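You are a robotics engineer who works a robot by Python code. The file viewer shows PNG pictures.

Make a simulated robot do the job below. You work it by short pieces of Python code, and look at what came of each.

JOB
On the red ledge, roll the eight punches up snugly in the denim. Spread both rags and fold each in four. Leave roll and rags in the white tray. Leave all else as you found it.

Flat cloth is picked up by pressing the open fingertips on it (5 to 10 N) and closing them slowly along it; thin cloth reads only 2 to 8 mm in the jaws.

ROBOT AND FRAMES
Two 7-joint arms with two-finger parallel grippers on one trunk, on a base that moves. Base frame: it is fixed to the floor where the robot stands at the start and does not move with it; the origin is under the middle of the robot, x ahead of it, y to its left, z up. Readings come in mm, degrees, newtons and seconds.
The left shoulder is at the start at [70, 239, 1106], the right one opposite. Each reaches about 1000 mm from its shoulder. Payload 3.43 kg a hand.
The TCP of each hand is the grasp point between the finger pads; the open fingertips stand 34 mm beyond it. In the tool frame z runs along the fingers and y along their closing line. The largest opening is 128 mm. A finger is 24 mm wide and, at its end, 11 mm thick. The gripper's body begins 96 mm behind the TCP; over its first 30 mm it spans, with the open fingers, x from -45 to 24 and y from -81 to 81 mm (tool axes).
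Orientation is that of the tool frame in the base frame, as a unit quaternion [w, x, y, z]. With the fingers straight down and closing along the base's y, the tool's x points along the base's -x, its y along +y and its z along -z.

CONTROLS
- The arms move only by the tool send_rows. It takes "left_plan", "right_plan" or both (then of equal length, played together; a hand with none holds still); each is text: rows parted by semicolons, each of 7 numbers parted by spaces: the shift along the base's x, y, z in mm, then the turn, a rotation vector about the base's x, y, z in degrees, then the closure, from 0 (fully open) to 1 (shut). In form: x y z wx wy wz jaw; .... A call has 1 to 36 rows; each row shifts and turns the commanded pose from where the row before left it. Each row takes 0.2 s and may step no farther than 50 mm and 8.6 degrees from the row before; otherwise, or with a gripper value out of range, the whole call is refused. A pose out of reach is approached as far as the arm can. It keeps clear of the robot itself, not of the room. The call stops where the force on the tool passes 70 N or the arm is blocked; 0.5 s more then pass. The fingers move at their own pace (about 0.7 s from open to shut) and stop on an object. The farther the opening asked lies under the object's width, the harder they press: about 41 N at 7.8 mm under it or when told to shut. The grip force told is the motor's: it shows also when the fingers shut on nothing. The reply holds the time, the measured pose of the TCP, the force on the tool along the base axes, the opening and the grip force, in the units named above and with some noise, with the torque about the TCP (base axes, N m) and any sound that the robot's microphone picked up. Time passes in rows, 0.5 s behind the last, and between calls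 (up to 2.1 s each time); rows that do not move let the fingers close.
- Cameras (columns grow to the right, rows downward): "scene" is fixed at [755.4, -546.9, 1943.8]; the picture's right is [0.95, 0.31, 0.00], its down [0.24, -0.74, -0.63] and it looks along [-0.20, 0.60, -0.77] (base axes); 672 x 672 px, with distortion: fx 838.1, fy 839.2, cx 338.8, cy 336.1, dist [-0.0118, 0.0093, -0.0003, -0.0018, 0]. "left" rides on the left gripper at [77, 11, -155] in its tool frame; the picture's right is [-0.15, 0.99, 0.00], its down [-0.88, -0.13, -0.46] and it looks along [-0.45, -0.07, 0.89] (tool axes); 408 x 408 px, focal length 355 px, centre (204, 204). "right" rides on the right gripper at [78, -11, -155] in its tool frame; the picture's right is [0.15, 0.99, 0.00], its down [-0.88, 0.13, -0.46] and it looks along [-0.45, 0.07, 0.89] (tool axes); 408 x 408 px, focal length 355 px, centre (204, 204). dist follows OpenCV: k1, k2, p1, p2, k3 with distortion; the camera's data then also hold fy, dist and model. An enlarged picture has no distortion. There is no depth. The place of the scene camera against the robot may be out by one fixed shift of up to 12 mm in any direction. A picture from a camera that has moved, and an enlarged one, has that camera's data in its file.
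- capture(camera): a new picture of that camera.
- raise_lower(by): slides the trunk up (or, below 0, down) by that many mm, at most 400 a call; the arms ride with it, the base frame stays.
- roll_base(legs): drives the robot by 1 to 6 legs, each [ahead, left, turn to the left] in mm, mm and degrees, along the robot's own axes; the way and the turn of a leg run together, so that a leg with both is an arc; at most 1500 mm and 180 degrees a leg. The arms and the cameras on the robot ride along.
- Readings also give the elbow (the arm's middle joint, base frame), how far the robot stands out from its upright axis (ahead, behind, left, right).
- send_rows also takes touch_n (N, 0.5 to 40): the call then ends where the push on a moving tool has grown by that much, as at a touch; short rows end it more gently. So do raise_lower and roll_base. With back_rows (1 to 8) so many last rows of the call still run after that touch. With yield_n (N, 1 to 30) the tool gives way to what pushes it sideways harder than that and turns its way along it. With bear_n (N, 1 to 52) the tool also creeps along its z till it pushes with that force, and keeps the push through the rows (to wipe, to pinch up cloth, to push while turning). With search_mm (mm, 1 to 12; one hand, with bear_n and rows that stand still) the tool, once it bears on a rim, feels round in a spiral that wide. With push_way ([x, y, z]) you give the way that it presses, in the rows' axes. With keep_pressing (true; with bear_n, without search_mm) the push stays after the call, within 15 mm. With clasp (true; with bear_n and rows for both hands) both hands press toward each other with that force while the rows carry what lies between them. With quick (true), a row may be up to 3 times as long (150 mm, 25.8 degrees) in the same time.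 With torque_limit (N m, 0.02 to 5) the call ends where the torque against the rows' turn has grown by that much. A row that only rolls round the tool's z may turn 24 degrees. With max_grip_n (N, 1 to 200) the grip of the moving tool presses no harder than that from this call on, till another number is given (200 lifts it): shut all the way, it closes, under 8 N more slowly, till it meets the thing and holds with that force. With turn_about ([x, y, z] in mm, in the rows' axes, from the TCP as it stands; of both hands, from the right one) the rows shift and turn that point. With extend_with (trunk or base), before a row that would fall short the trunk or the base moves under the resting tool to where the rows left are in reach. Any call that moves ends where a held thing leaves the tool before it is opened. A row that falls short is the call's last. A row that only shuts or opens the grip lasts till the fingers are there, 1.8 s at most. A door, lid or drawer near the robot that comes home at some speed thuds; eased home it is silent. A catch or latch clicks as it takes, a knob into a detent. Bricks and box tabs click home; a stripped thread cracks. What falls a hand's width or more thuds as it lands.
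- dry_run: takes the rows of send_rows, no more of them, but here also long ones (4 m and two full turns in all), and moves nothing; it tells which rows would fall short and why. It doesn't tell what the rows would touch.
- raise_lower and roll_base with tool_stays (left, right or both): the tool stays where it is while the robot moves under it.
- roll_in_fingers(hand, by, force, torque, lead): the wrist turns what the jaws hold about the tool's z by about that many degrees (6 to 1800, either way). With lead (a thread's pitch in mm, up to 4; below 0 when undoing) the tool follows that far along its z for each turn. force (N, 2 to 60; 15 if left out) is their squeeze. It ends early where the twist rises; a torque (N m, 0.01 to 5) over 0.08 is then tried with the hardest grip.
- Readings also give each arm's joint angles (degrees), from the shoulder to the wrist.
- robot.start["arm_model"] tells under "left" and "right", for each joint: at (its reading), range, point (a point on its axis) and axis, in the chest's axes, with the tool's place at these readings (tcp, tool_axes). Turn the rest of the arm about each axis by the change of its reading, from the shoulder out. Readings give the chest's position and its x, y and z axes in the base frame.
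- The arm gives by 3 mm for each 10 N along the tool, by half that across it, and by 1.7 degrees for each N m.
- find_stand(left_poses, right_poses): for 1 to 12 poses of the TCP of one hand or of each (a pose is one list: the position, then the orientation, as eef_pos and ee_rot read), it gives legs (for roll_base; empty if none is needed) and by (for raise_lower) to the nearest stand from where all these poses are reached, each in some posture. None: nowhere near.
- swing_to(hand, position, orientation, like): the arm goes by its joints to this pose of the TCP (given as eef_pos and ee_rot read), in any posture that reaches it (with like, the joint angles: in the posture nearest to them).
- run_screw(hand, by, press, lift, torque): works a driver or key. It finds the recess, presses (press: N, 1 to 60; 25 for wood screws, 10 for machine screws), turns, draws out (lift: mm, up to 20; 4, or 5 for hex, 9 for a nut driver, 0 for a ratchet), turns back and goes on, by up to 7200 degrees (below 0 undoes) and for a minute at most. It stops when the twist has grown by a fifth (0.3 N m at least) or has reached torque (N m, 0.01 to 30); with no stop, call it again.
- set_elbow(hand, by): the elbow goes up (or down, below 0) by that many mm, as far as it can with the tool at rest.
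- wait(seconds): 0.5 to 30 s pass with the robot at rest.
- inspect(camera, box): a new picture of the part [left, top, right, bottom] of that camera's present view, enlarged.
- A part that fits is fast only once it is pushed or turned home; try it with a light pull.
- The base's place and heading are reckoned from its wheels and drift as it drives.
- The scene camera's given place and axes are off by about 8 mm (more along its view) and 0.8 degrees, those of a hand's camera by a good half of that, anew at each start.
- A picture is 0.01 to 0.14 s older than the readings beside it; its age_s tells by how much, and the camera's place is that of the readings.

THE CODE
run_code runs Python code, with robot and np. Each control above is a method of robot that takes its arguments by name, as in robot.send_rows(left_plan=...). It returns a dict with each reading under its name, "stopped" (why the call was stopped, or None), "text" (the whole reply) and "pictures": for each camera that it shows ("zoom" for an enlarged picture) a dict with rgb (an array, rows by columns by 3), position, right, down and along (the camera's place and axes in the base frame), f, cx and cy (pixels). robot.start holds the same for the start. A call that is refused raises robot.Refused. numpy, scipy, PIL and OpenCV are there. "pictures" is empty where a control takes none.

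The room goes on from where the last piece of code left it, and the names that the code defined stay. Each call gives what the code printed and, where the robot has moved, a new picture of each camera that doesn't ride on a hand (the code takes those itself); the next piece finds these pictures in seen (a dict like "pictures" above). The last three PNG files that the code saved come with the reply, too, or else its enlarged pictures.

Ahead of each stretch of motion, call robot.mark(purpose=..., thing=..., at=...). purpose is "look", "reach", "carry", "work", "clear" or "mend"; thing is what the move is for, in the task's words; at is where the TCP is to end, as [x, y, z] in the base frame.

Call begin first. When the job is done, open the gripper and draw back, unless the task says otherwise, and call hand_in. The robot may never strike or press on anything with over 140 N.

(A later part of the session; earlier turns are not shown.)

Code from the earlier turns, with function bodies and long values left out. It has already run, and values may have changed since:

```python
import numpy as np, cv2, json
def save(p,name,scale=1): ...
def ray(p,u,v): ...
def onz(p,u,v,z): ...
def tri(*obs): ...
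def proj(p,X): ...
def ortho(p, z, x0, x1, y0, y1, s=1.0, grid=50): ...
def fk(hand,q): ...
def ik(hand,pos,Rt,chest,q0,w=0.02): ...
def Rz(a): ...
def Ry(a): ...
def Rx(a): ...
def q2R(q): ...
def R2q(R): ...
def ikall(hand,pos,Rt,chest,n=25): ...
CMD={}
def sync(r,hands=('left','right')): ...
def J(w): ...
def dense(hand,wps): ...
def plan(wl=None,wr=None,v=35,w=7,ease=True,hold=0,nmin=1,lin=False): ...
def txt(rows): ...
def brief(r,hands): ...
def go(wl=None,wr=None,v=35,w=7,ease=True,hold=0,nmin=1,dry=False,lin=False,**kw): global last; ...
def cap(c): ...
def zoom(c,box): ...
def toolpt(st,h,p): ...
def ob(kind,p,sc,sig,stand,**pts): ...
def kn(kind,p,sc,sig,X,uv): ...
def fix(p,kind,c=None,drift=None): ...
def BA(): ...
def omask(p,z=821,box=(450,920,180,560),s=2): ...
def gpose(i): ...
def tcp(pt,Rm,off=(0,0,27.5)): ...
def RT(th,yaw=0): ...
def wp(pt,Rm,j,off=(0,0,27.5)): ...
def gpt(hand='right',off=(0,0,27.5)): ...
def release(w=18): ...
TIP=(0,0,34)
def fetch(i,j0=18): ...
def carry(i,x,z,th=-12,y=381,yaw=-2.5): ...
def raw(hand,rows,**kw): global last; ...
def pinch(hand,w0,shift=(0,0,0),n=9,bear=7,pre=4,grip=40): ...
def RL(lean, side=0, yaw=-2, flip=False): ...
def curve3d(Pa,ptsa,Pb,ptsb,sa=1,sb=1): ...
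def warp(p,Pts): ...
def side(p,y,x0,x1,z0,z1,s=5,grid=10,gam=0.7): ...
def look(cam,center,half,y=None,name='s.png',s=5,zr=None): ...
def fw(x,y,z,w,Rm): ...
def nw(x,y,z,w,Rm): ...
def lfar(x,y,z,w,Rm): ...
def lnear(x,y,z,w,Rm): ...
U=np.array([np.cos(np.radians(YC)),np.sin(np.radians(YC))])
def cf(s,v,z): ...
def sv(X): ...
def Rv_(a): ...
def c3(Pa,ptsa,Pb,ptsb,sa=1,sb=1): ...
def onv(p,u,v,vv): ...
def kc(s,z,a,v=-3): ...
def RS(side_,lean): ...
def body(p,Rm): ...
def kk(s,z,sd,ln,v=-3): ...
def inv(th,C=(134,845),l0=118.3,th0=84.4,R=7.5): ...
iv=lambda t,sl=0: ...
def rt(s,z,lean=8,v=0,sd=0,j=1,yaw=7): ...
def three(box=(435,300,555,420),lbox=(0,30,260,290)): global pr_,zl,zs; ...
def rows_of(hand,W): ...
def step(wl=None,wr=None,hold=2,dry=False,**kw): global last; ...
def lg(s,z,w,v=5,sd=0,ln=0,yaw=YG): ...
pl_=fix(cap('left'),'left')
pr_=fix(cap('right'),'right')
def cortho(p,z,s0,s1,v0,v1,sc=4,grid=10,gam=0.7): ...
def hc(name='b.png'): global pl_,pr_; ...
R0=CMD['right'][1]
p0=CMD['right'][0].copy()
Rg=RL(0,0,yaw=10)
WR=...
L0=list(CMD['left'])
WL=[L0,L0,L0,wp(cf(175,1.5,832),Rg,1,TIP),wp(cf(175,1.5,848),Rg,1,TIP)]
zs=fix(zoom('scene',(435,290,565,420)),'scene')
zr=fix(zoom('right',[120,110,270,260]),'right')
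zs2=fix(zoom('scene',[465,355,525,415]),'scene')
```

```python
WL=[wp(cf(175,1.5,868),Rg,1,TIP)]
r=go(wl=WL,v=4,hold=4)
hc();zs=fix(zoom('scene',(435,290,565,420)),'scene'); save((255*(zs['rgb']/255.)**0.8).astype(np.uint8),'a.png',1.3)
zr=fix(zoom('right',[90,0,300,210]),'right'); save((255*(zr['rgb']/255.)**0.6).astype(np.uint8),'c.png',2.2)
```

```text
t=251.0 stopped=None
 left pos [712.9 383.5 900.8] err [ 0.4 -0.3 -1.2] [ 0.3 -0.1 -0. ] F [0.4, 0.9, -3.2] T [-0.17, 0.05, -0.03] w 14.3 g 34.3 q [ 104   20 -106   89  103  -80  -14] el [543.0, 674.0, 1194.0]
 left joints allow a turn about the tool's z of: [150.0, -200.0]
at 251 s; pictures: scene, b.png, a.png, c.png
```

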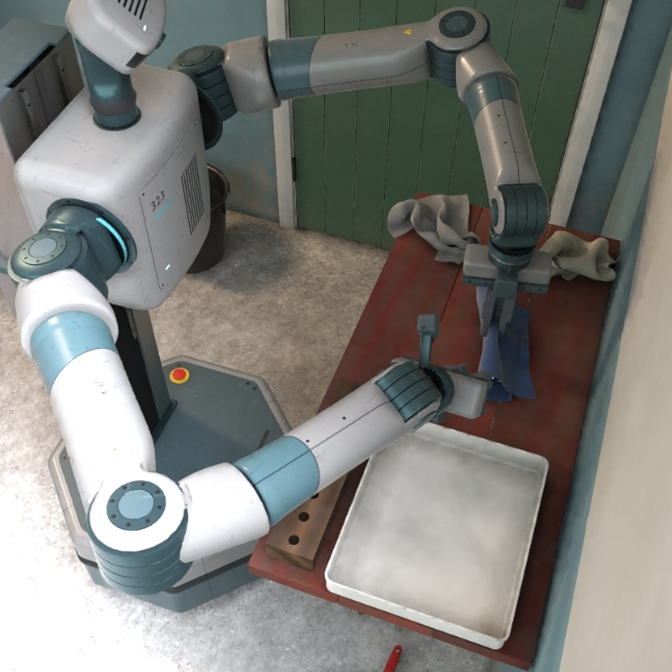

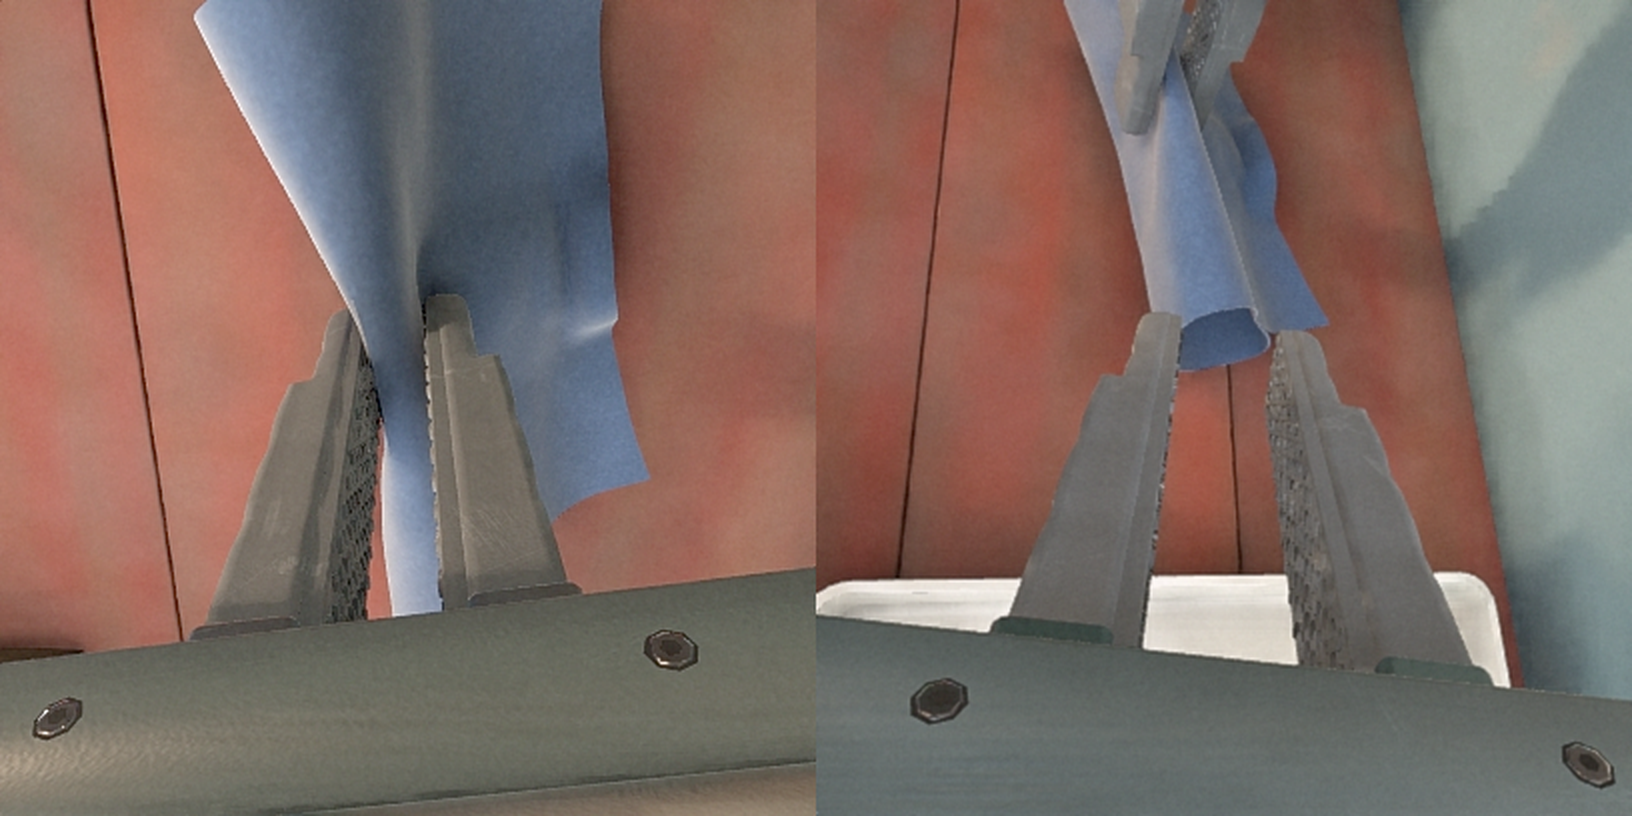

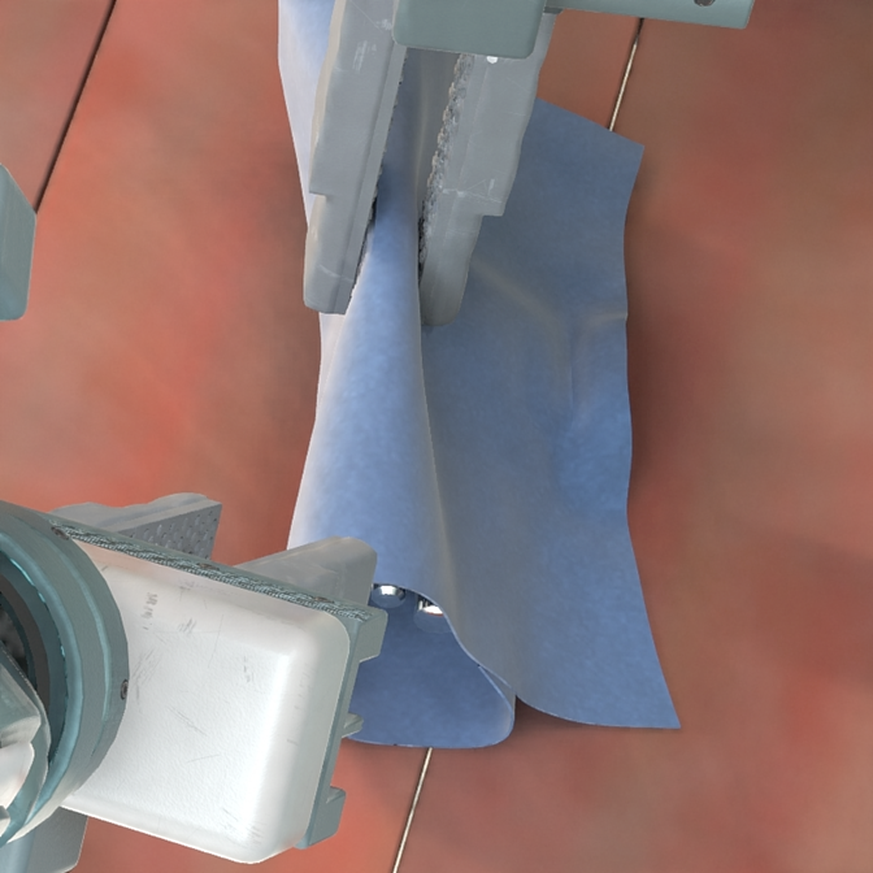

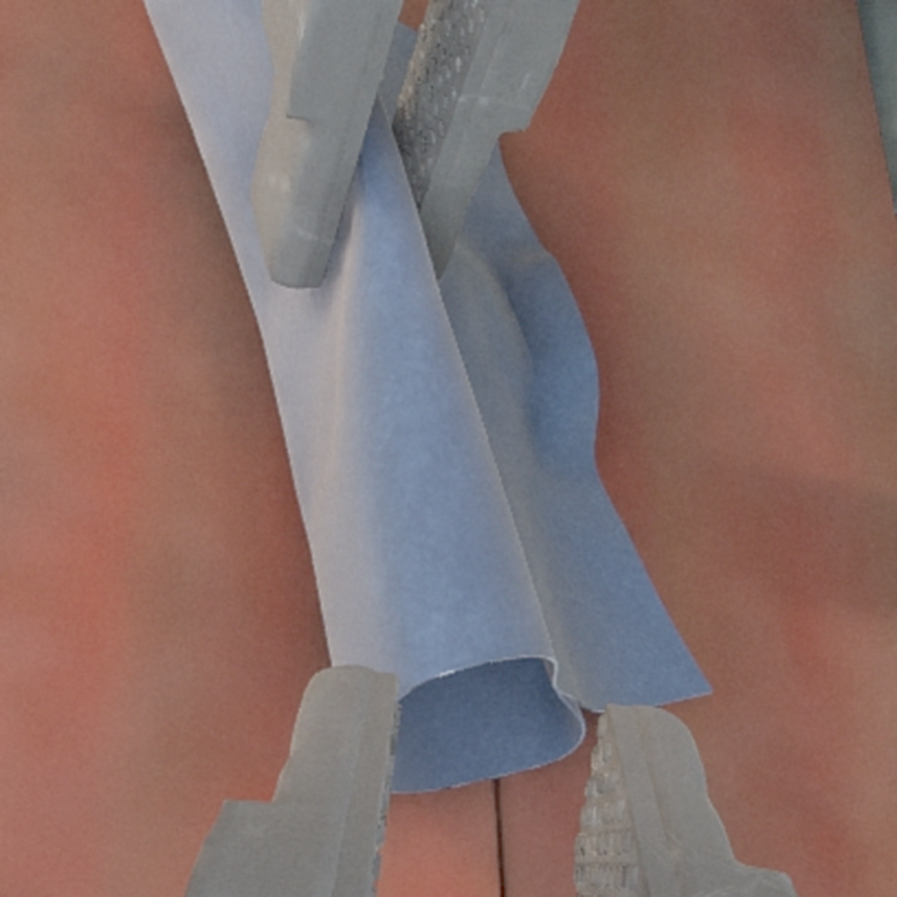

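```python
def onzs(p,u,v,z): return sv(onz(p,u,v,z))
for nm,px,z in [('tip1',(385,597),827.5),('tip2',(430,612),827.5),('loop rear',(515,722),828),('loop bottom',(440,746),821),('tail corner -v',(680,727),821.5),('tail corner +v',(643,148),821.5),('tail edge mid',(630,430),824),('tail edge mid2',(627,318),830),('front',(320,400),835)]:
    print(nm,onzs(zs,px[0]/1.3,px[1]/1.3,z))
zs2=fix(zoom('scene',[470,362,526,418]),'scene'); save((255*(zs2['rgb']/255.)**0.6).astype(np.uint8),'a.png',1.3)
# tail edge by stereo
c3(zs,[(627,200),(627,318),(630,430),(628,520),(655,630),(680,727)],pl_,[(603,0),(601,60),(610,190),(616,320),(622,380),(650,480)],1.3,2)
c3(zs,[(627,200),(627,318),(630,430),(628,520),(655,630),(680,727)],zr,[(500,150),(548,255),(590,350),(597,465),(650,570),(712,693)],1.3,2.2)
```

```text
tip1 [188.9 -62.6 827.5]
tip2 [200.2 -64.9 827.5]
loop rear [223.2 -94.3 828. ]
loop bottom [ 206.6 -100.   821. ]
tail corner -v [263.5 -82.6 821.5]
tail corner +v [243.1 104.6 821.5]
tail edge mid [245.4   5.8 824. ]
tail edge mid2 [241.6  37.6 830. ]
front [166.7  -9.8 835. ]
(627, 200) [239.6  82.  825.3] 0.0 [603.   1.]
(627, 318) [242.   40.4 826.7] 0.0 [607.7 156.1]
(630, 430) [244.6   0.6 830.3] 0.0 [614.4 284.3]
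(628, 520) [248.4 -17.4 817.1] 0.9 [616.1 320.6]
(655, 630) [269.4  24.7 719.6] 0.0 [607.4 151.7]
(680, 727) [263.6 -81.8 820.4] 0.0 [648.6 475. ]
(627, 200) [240.4  82.5 821.7] 2.1 [500. 150.]
(627, 318) [241.4  36.4 831.5] 0.1 [548.1 255.3]
(630, 430) [244.2  -1.8 833.1] 0.0 [591.7 377.7]
(628, 520) [247.  -21.2 821.4] 0.0 [601.1 473.1]
(655, 630) [255.9 -53.1 820. ] 0.1 [659.1 588.1]
(680, 727) [263.9 -80.1 818.2] 0.1 [709.9 688.9]
at 251 s; pictures: a.png
```

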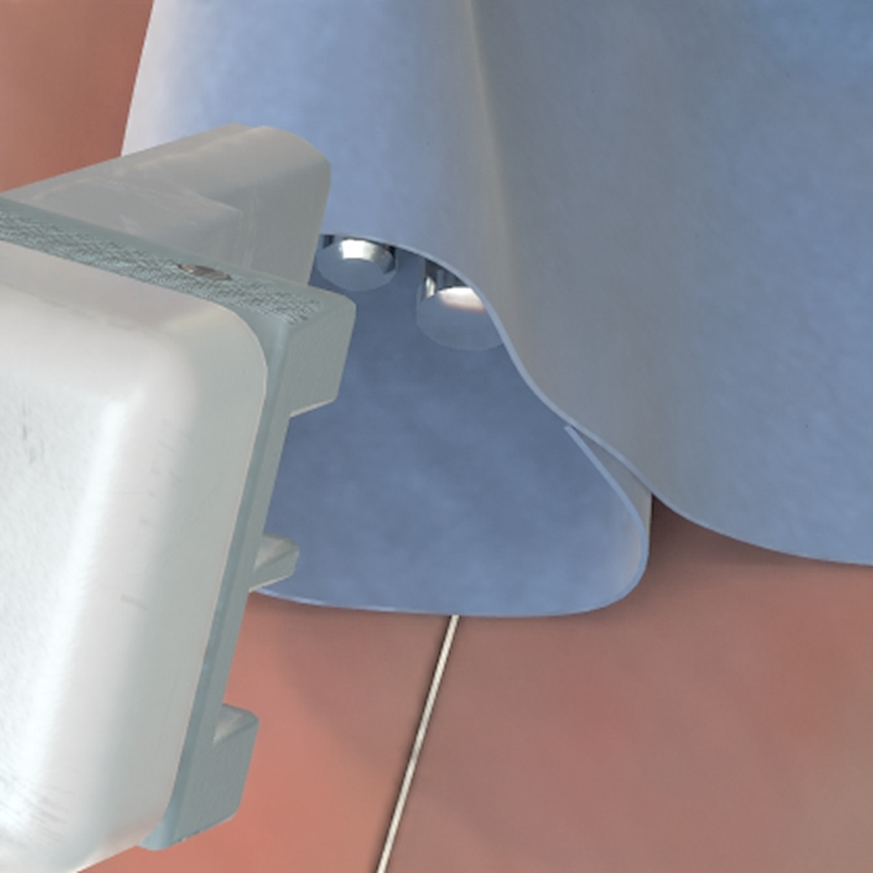

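```python
robot.mark(purpose='mend',thing='denim roll: set it back down to rewrap',at=[float(x) for x in tcp(cf(171,1.5,843),Rg,TIP)])
r=go(wl=[wp(cf(171,1.5,843),Rg,1,TIP)],v=5,touch_n=7)
print(sv(toolpt(r,'left',TIP)))
z0=sv(gpt('left',TIP))[2]
CMD['left'][2]=J(14)
WL=[lg(171,z0,22,v=1.5,yaw=10),lg(170,z0,34,v=1.5,yaw=10),lg(170,z0+4,48,v=1.5,yaw=10),lg(170,z0+30,54,v=4,yaw=10),lg(180,905,50,v=60,sd=-14,yaw=9),lg(200,905,36,v=150,sd=-32,yaw=7)]
go(wl=WL,dry=True)
robot.mark(purpose='clear',thing='denim roll',at=[float(x) for x in WL[-1][0]])
r=go(wl=WL,v=[0.25,0.5,2.5,18,35,35],w=6,hold=1)
hc();zs=fix(zoom('scene',(435,290,565,420)),'scene'); save((255*(zs['rgb']/255.)**0.8).astype(np.uint8),'a.png',1.3)
```

```text
t=253.0 stopped=stopped in row 7 (left hand): the force on the tool changed by as much as was asked; the commanded pose now lies on the row's line, as far along as the tool got
 left pos [709.7 382.7 880.9] err [ 1.2 -0.6  3.9] [ 0.2 -0.1 -0. ] F [0.2, 0.9, -0.6] T [-0.16, 0.01, -0.03] w 14.3 g 34.3 q [ 102   20 -106   90  101  -78  -13] el [545.0, 675.0, 1182.0]
 left joints allow a turn about the tool's z of: [160.0, -190.0] | stopped in row 7 (left hand): the force on the tool changed by as much as was asked; the commanded pose now lies on the row's line, as far along as the tool got
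[172.1   0.9 846.9]
8 rows: every row is in reach
t=258.1 stopped=None
 left pos [716.3 554.3 933.3] err [-0.7  2.2 -0.5] [-0.1 -0.   0. ] F [2.1, 0.3, -1.5] T [-0.16, 0.3, -0.18] w 35.4 g 0.0 q [ 95  53 -93  95 115 -67 -46] el [423.0, 878.0, 1129.0]
 left joints allow a turn about the tool's z of: [130.0, -240.0]
at 258 s; pictures: scene, b.png, a.png
```

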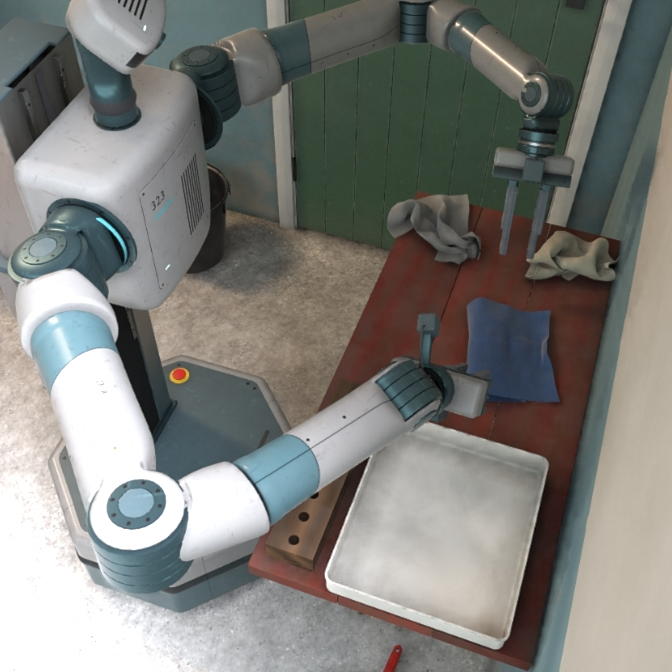

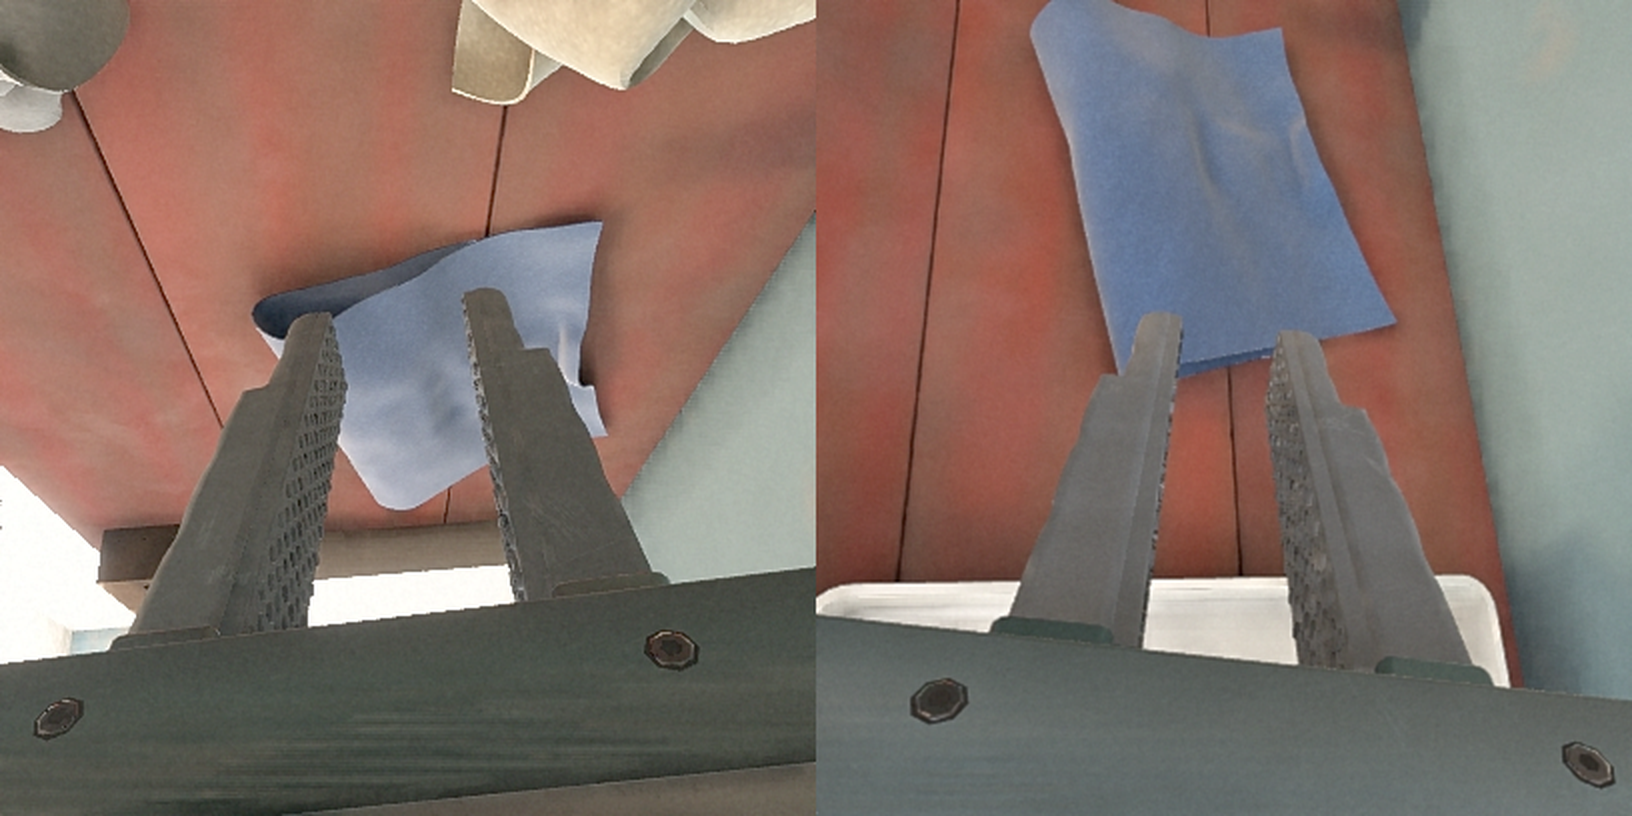

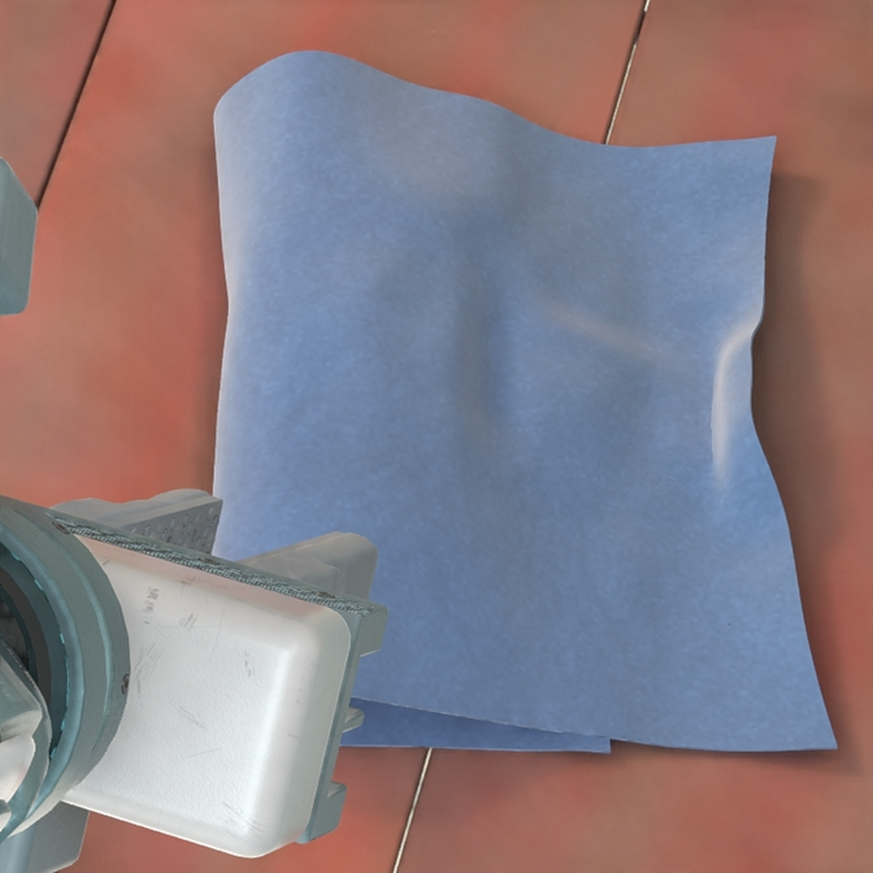

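```python
save(cortho(zs,822,110,330,-130,130),'c.png')
zr=fix(zoom('right',[90,0,310,220]),'right'); save((255*(zr['rgb']/255.)**0.7).astype(np.uint8),'b.png',2.2)
zl=fix(zoom('left',[115,70,315,270]),'left'); save((255*(zl['rgb']/255.)**0.7).astype(np.uint8),'a.png',2.2)
for nm,px,z in [('A corner',(610,752),821),('B -v',(836,747),821.5),('B +v',(776,136),823)]:
    print(nm,onzs(zs,px[0]/1.3,px[1]/1.3,z))
c3(zs,[(776,136),(766,250),(757,325),(752,400),(770,470),(790,540),(836,747)],pr_,[(1281-816,28),(1290-816,85),(1305-816,118),(1312-816,145),(1326-816,175),(1350-816,225),(1396-816,322)],1.3,2)
```

```text
A corner [247.3 -93.3 821. ]
B -v [301.  -80.8 821.5]
B +v [277.2 114.8 823. ]
(776, 136) [276.4 109.8 828.2] 0.1 [465.  28.]
(766, 250) [276.7  75.2 821.8] 0.1 [473.7  82.9]
(757, 325) [274.2  41.  831.4] 0.0 [489.  118.2]
(752, 400) [273.8  14.  833.6] 0.0 [500.9 155.5]
(770, 470) [279.8  -5.3 830.8] 0.1 [516.6 188.7]
(790, 540) [286.2 -24.  827.6] 0.1 [532.5 221.8]
(836, 747) [300.4 -83.3 824.7] 0.1 [580. 322.]
at 258 s; pictures: c.png, b.png, a.png
```

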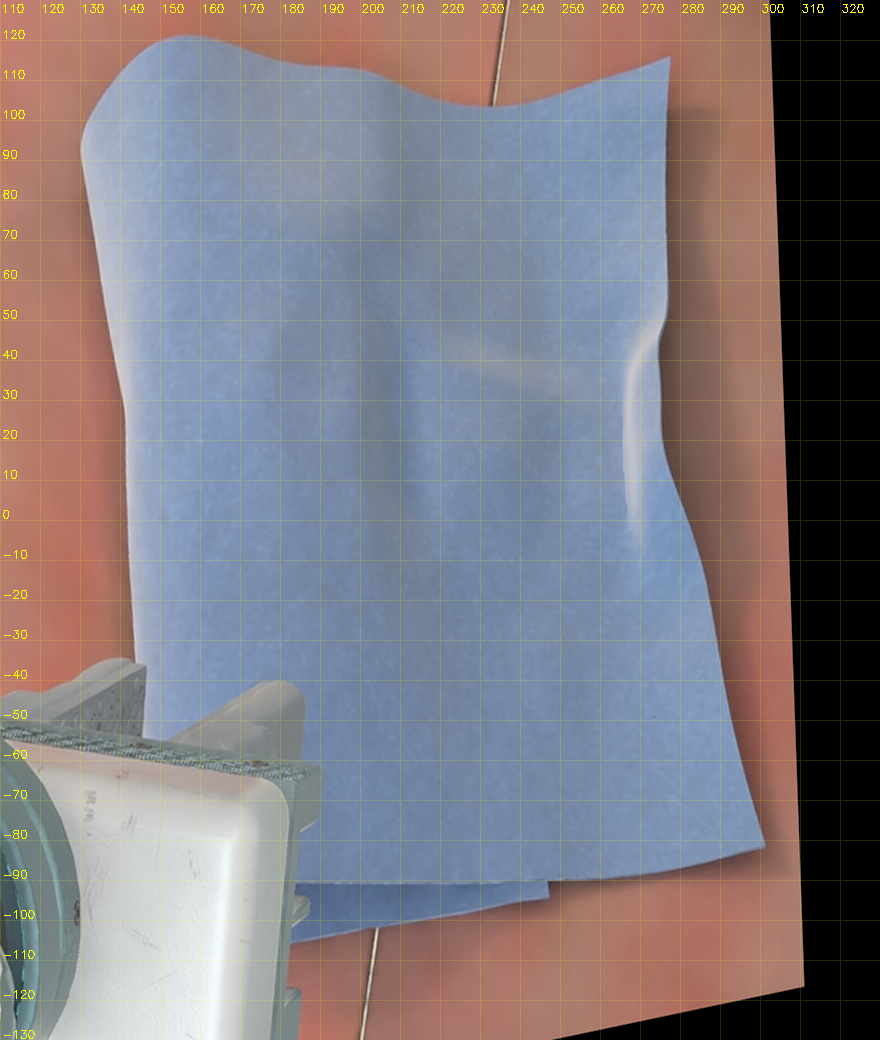

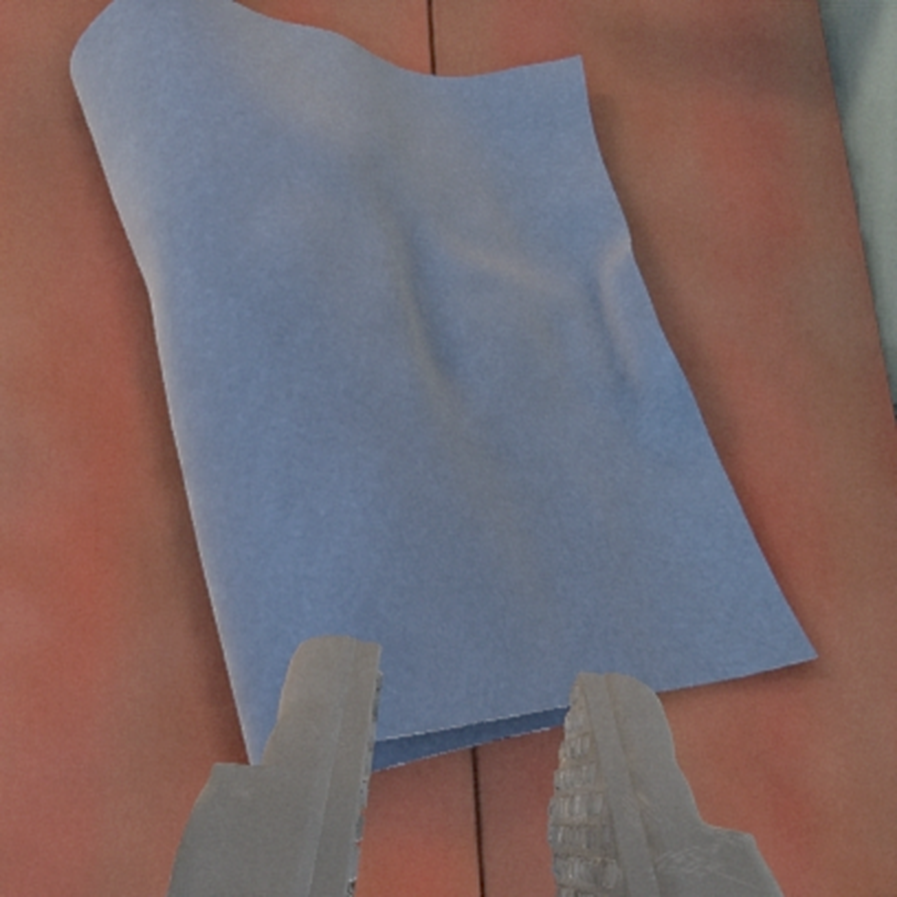

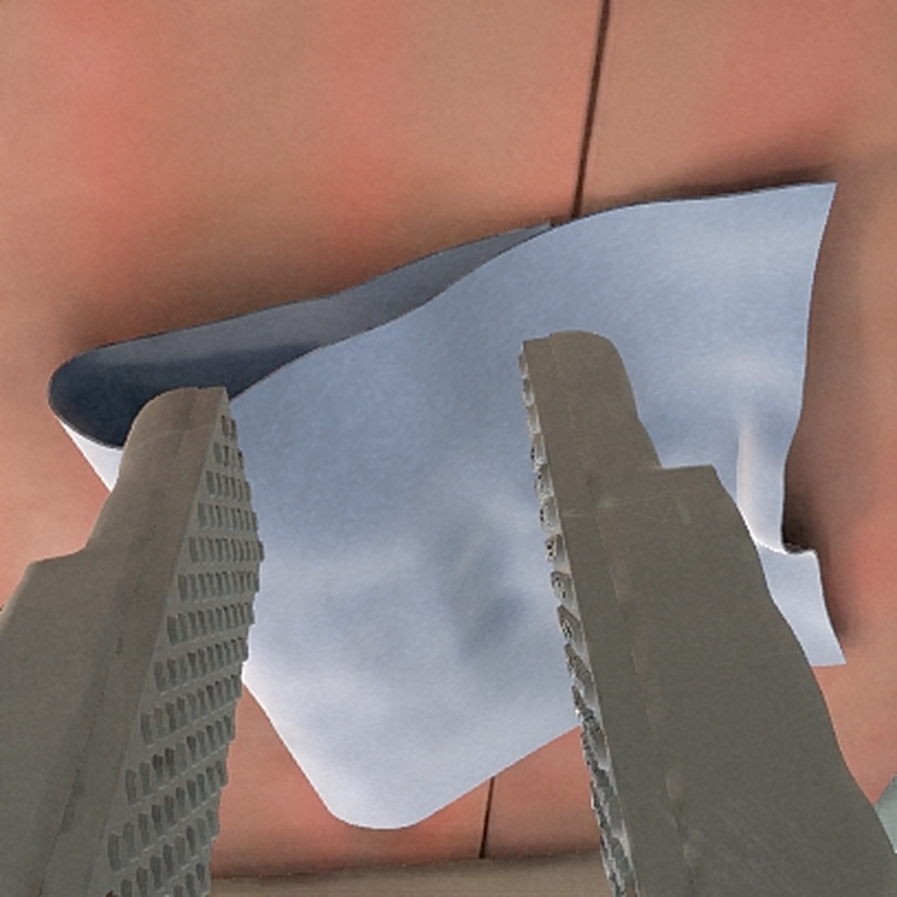

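```python
RB=RL(6,0,yaw=14)
def nwc(s,v,z,w,Rm): return wp(cf(s,v,z),Rm,J(w),(0,-w/2,34))
print(RB[:,1])
WR=[(np.array([745,290,955.]),RL(13,30,yaw=7),J(28)),wp(cf(268,5,885),RL(8,8,yaw=13),J(28),TIP),nwc(262,15,848,28,RB),nwc(262,15,825,28,RB)]
print(body(WR[-1][0],WR[-1][1]),WR[-1][0])
go(wr=WR,dry=True)
robot.mark(purpose='mend',thing='denim: grip its long end to rewrap',at=[float(x) for x in WR[-1][0]])
r=go(wr=WR,v=[35,32,22,12],w=6,hold=1)
pr_=fix(cap('right'),'right');save(cortho(pr_,822,200,320,-60,70,sc=6),'c.png');hc()
```

```text
[1.  0.2 0.1]
{'cam': array([ 258.,   92., 1016.]), 'b1': array([179.,  29., 947.]), 'b2': array([339.,  49., 964.]), 'b3': array([188., -39., 947.]), 'b4': array([348., -20., 964.]), 'tipup': array([267.,   4., 825.]), 'wrist': array([ 246.,   13., 1109.])} [807.3 410.3 860.3]
10 rows: every row is in reach
t=261.9 stopped=None
 right pos [808.9 409.9 860.7] err [ 1.6 -0.4  0.4] [0.1 0.2 0.3] F [-0.6, -0.5, 0.7] T [0.09, -0.08, 0.0] w 27.9 g 0.0 q [  98   -6 -111   52  -74   74  -49] el [561.0, 150.0, 1155.0]
 right joints allow a turn about the tool's z of: [230.0, -120.0]
at 262 s; pictures: scene, c.png, b.png
```

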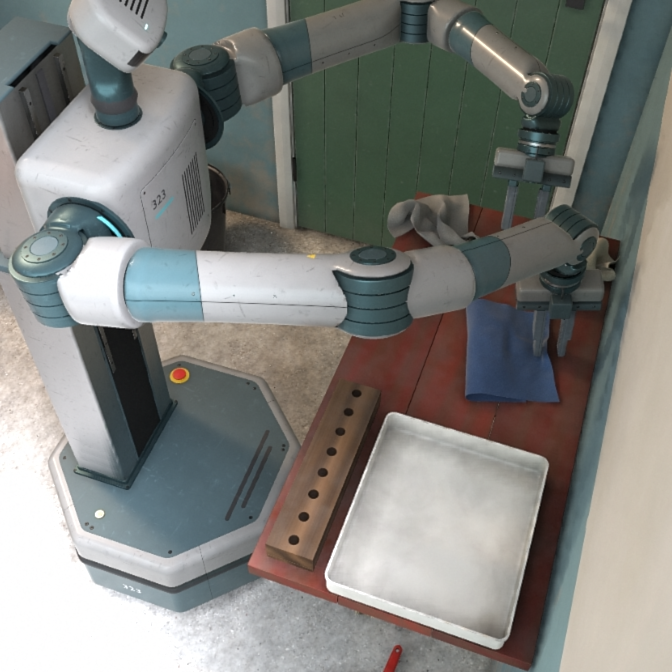

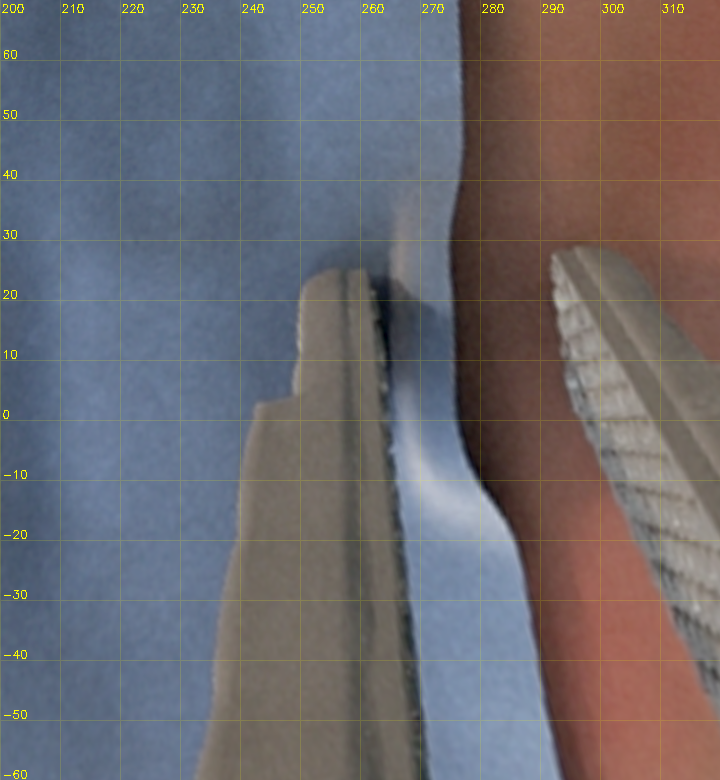

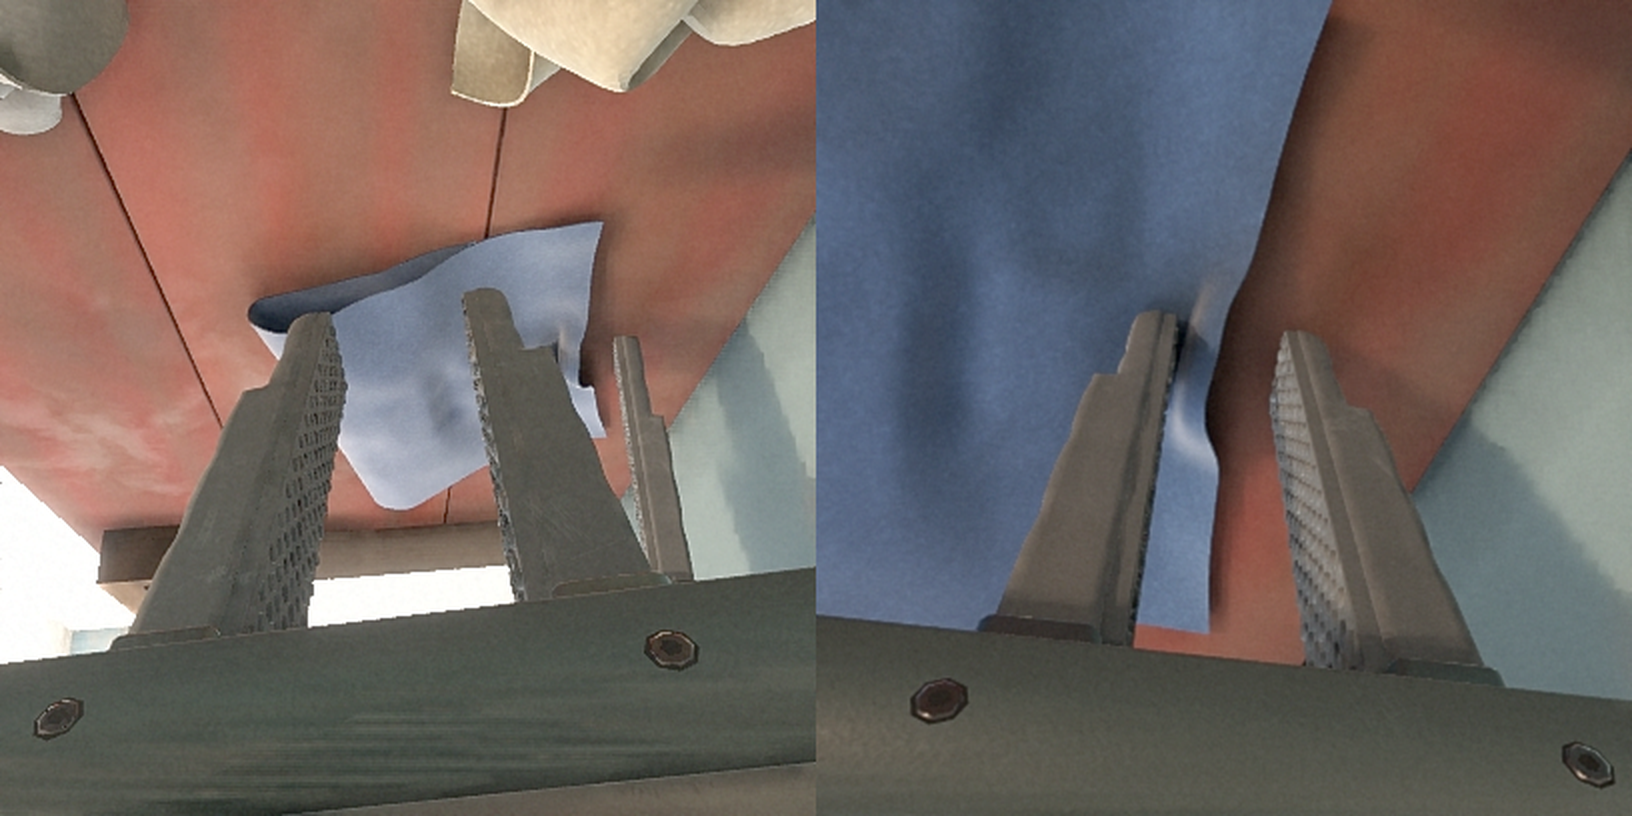

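```python
u14=np.array([np.cos(np.radians(14)),np.sin(np.radians(14)),0])
robot.mark(purpose='mend',thing='denim: pinch its long end and fold it back',at=[float(x) for x in cf(112,0,955)])
r=pinch('right',28,shift=-14*u14,n=7,bear=6,pre=3)
r=raw('right',[[-3,-1,6,0,0,0,1],[-6,-1.5,12,0,0,0,1]])
print(sv(gpt('right',TIP)))
if r['right_grip_width']>0.8:
    WR=[rt(232,880,lean=7,v=9,yaw=13),rt(190,918,lean=8,v=5,yaw=13),rt(145,930,lean=9,v=0,yaw=13),rt(108,922,lean=10,v=-5,yaw=13)]
    r=go(wr=WR,v=30,hold=2)
hc();zs=fix(zoom('scene',(420,285,550,415)),'scene'); save((255*(zs['rgb']/255.)**0.8).astype(np.uint8),'a.png',1.3)
```

```text
t=265.1 stopped=None
 right pos [796.1 407.  856.1] err [0. 0. 0.] [0. 0. 0.] F [1.9, 0.0, 5.3] T [0.16, 0.14, 0.02] w 1.7 g 19.8 q [  99   -4 -111   57  -74   73  -46] el [562.0, 139.0, 1159.0]
 right joints allow a turn about the tool's z of: [230.0, -120.0]
t=266.0 stopped=None
 right pos [785.9 403.9 871.6] err [0. 0. 0.] [0. 0. 0.] F [0.2, -0.6, 0.1] T [0.12, 0.06, 0.01] w 1.7 g 19.0 q [ 101   -3 -111   61  -74   73  -44] el [562.0, 128.0, 1173.0]
 right joints allow a turn about the tool's z of: [230.0, -120.0]
[253.7  12.9 837.8]
t=268.4 stopped=None
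 right pos [641.6 368.1 956. ] err [0.5 0.2 0.5] [-0.   0.2  0. ] F [0.3, -0.1, 0.8] T [0.03, 0.1, 0.02] w 1.7 g 19.8 q [ 116   10 -109  101  -77   69  -16] el [531.0, 38.0, 1281.0]
 right joints allow a turn about the tool's z of: [220.0, -150.0]
at 269 s; pictures: scene, b.png, a.png
```

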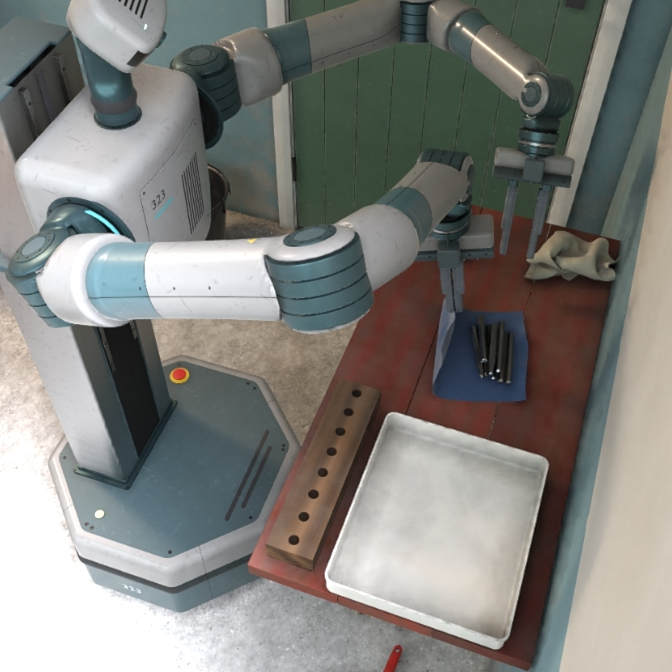

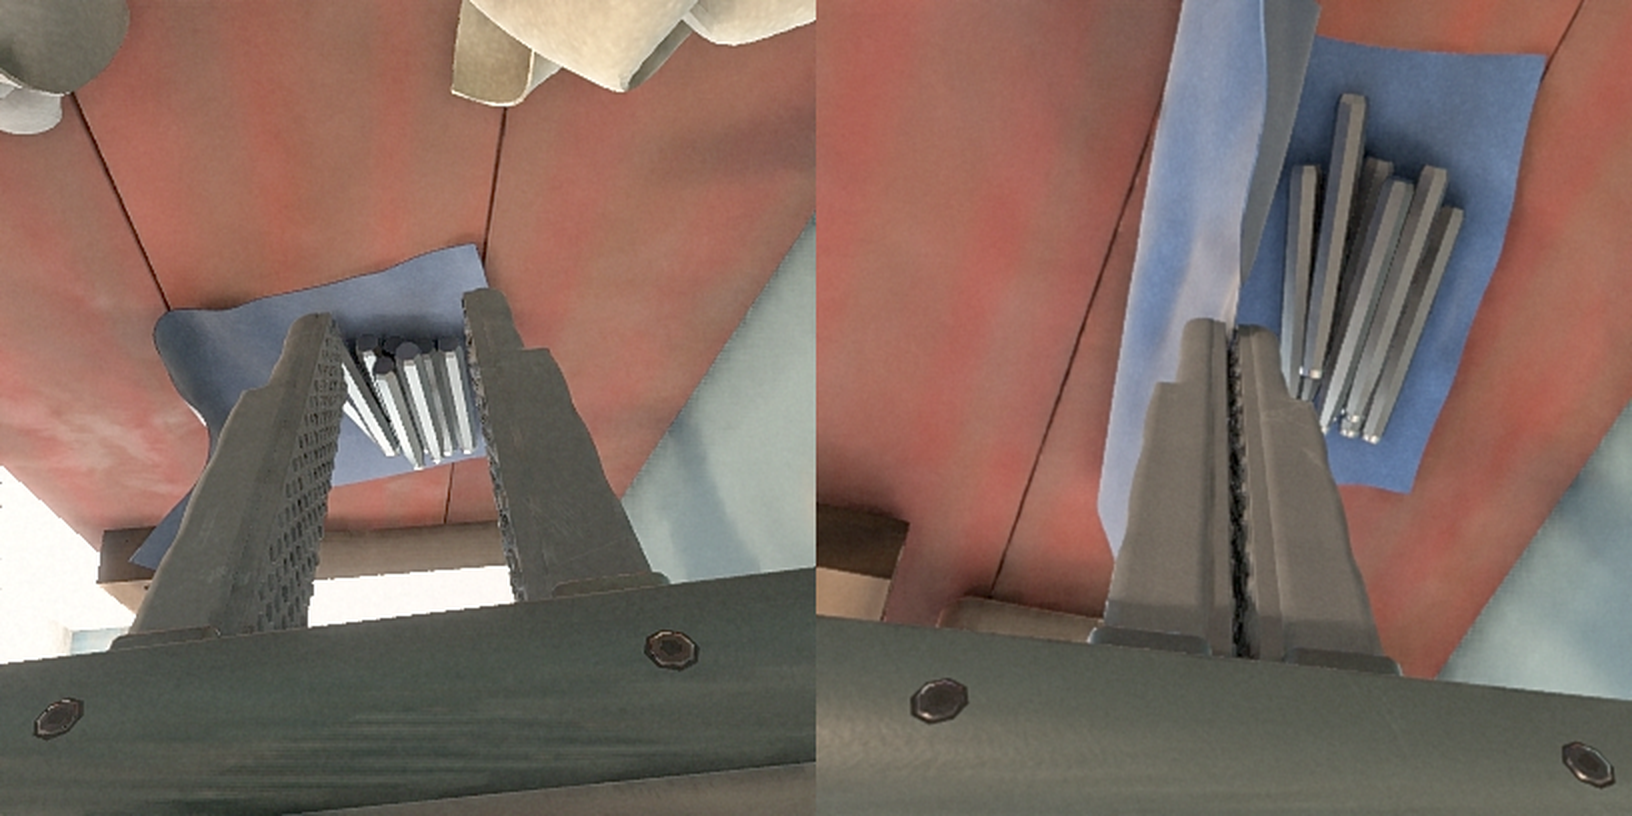

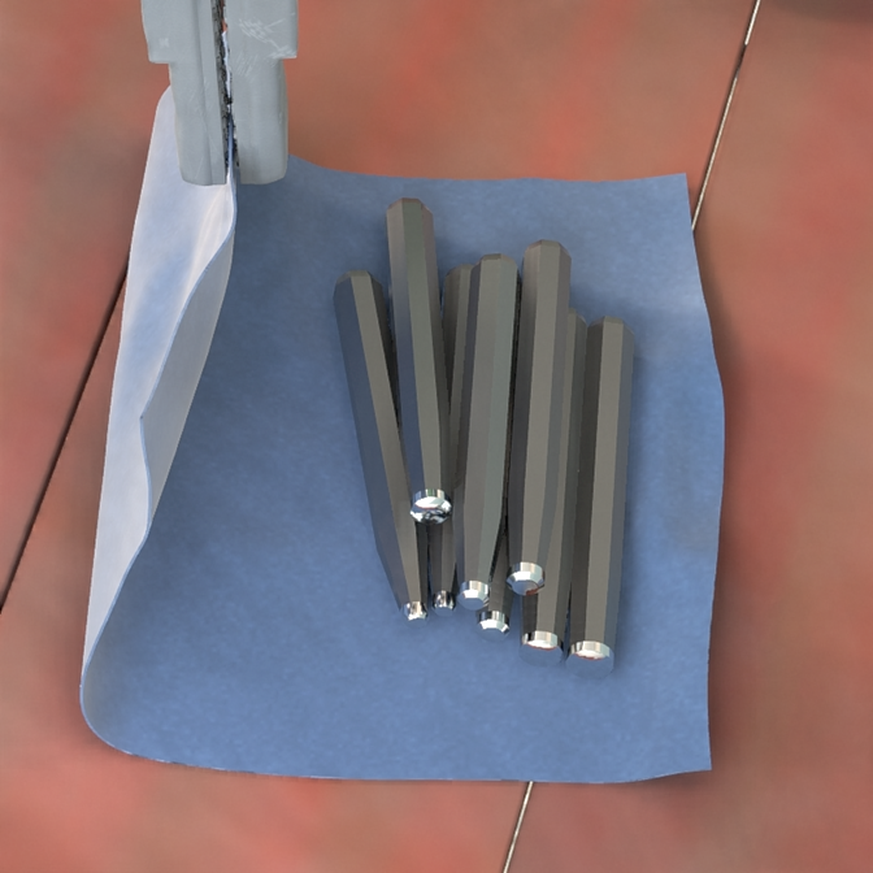

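```python
zr=fix(zoom('right',[190,10,400,250]),'right')
save(cortho(zr,822,110,270,-120,110,sc=4.5),'c.png');save(cortho(zr,833,110,270,-120,110,sc=4.5),'b.png');save(cortho(zs,828,110,270,-120,110,sc=4.5),'a.png')
c3(zs,[(686,173),(695,260),(712,345),(724,410),(720,490),(712,620),(710,770)],pr_,[(1544-816,56),(1530-816,130),(1512-816,215),(1497-816,275),(1468-816,350),(1435-816,425),(1410-816,492)],1.3,2)
```

```text
(686, 173) [227.3 102.2 823.3] 0.6 [728.  56.]
(695, 260) [231.3  66.6 830.3] 0.0 [708.5 155.9]
(712, 345) [237.4  38.  831. ] 0.0 [692.3 229.8]
(724, 410) [241.8  17.9 830. ] 0.0 [680.1 277.3]
(720, 490) [242.4  -9.2 831. ] 0.0 [657.4 336. ]
(712, 620) [243.3 -49.7 829.9] 0.1 [623.7 414.2]
(710, 770) [246.  -94.5 828.9] 0.2 [594. 492.]
at 269 s; pictures: c.png, b.png, a.png
```

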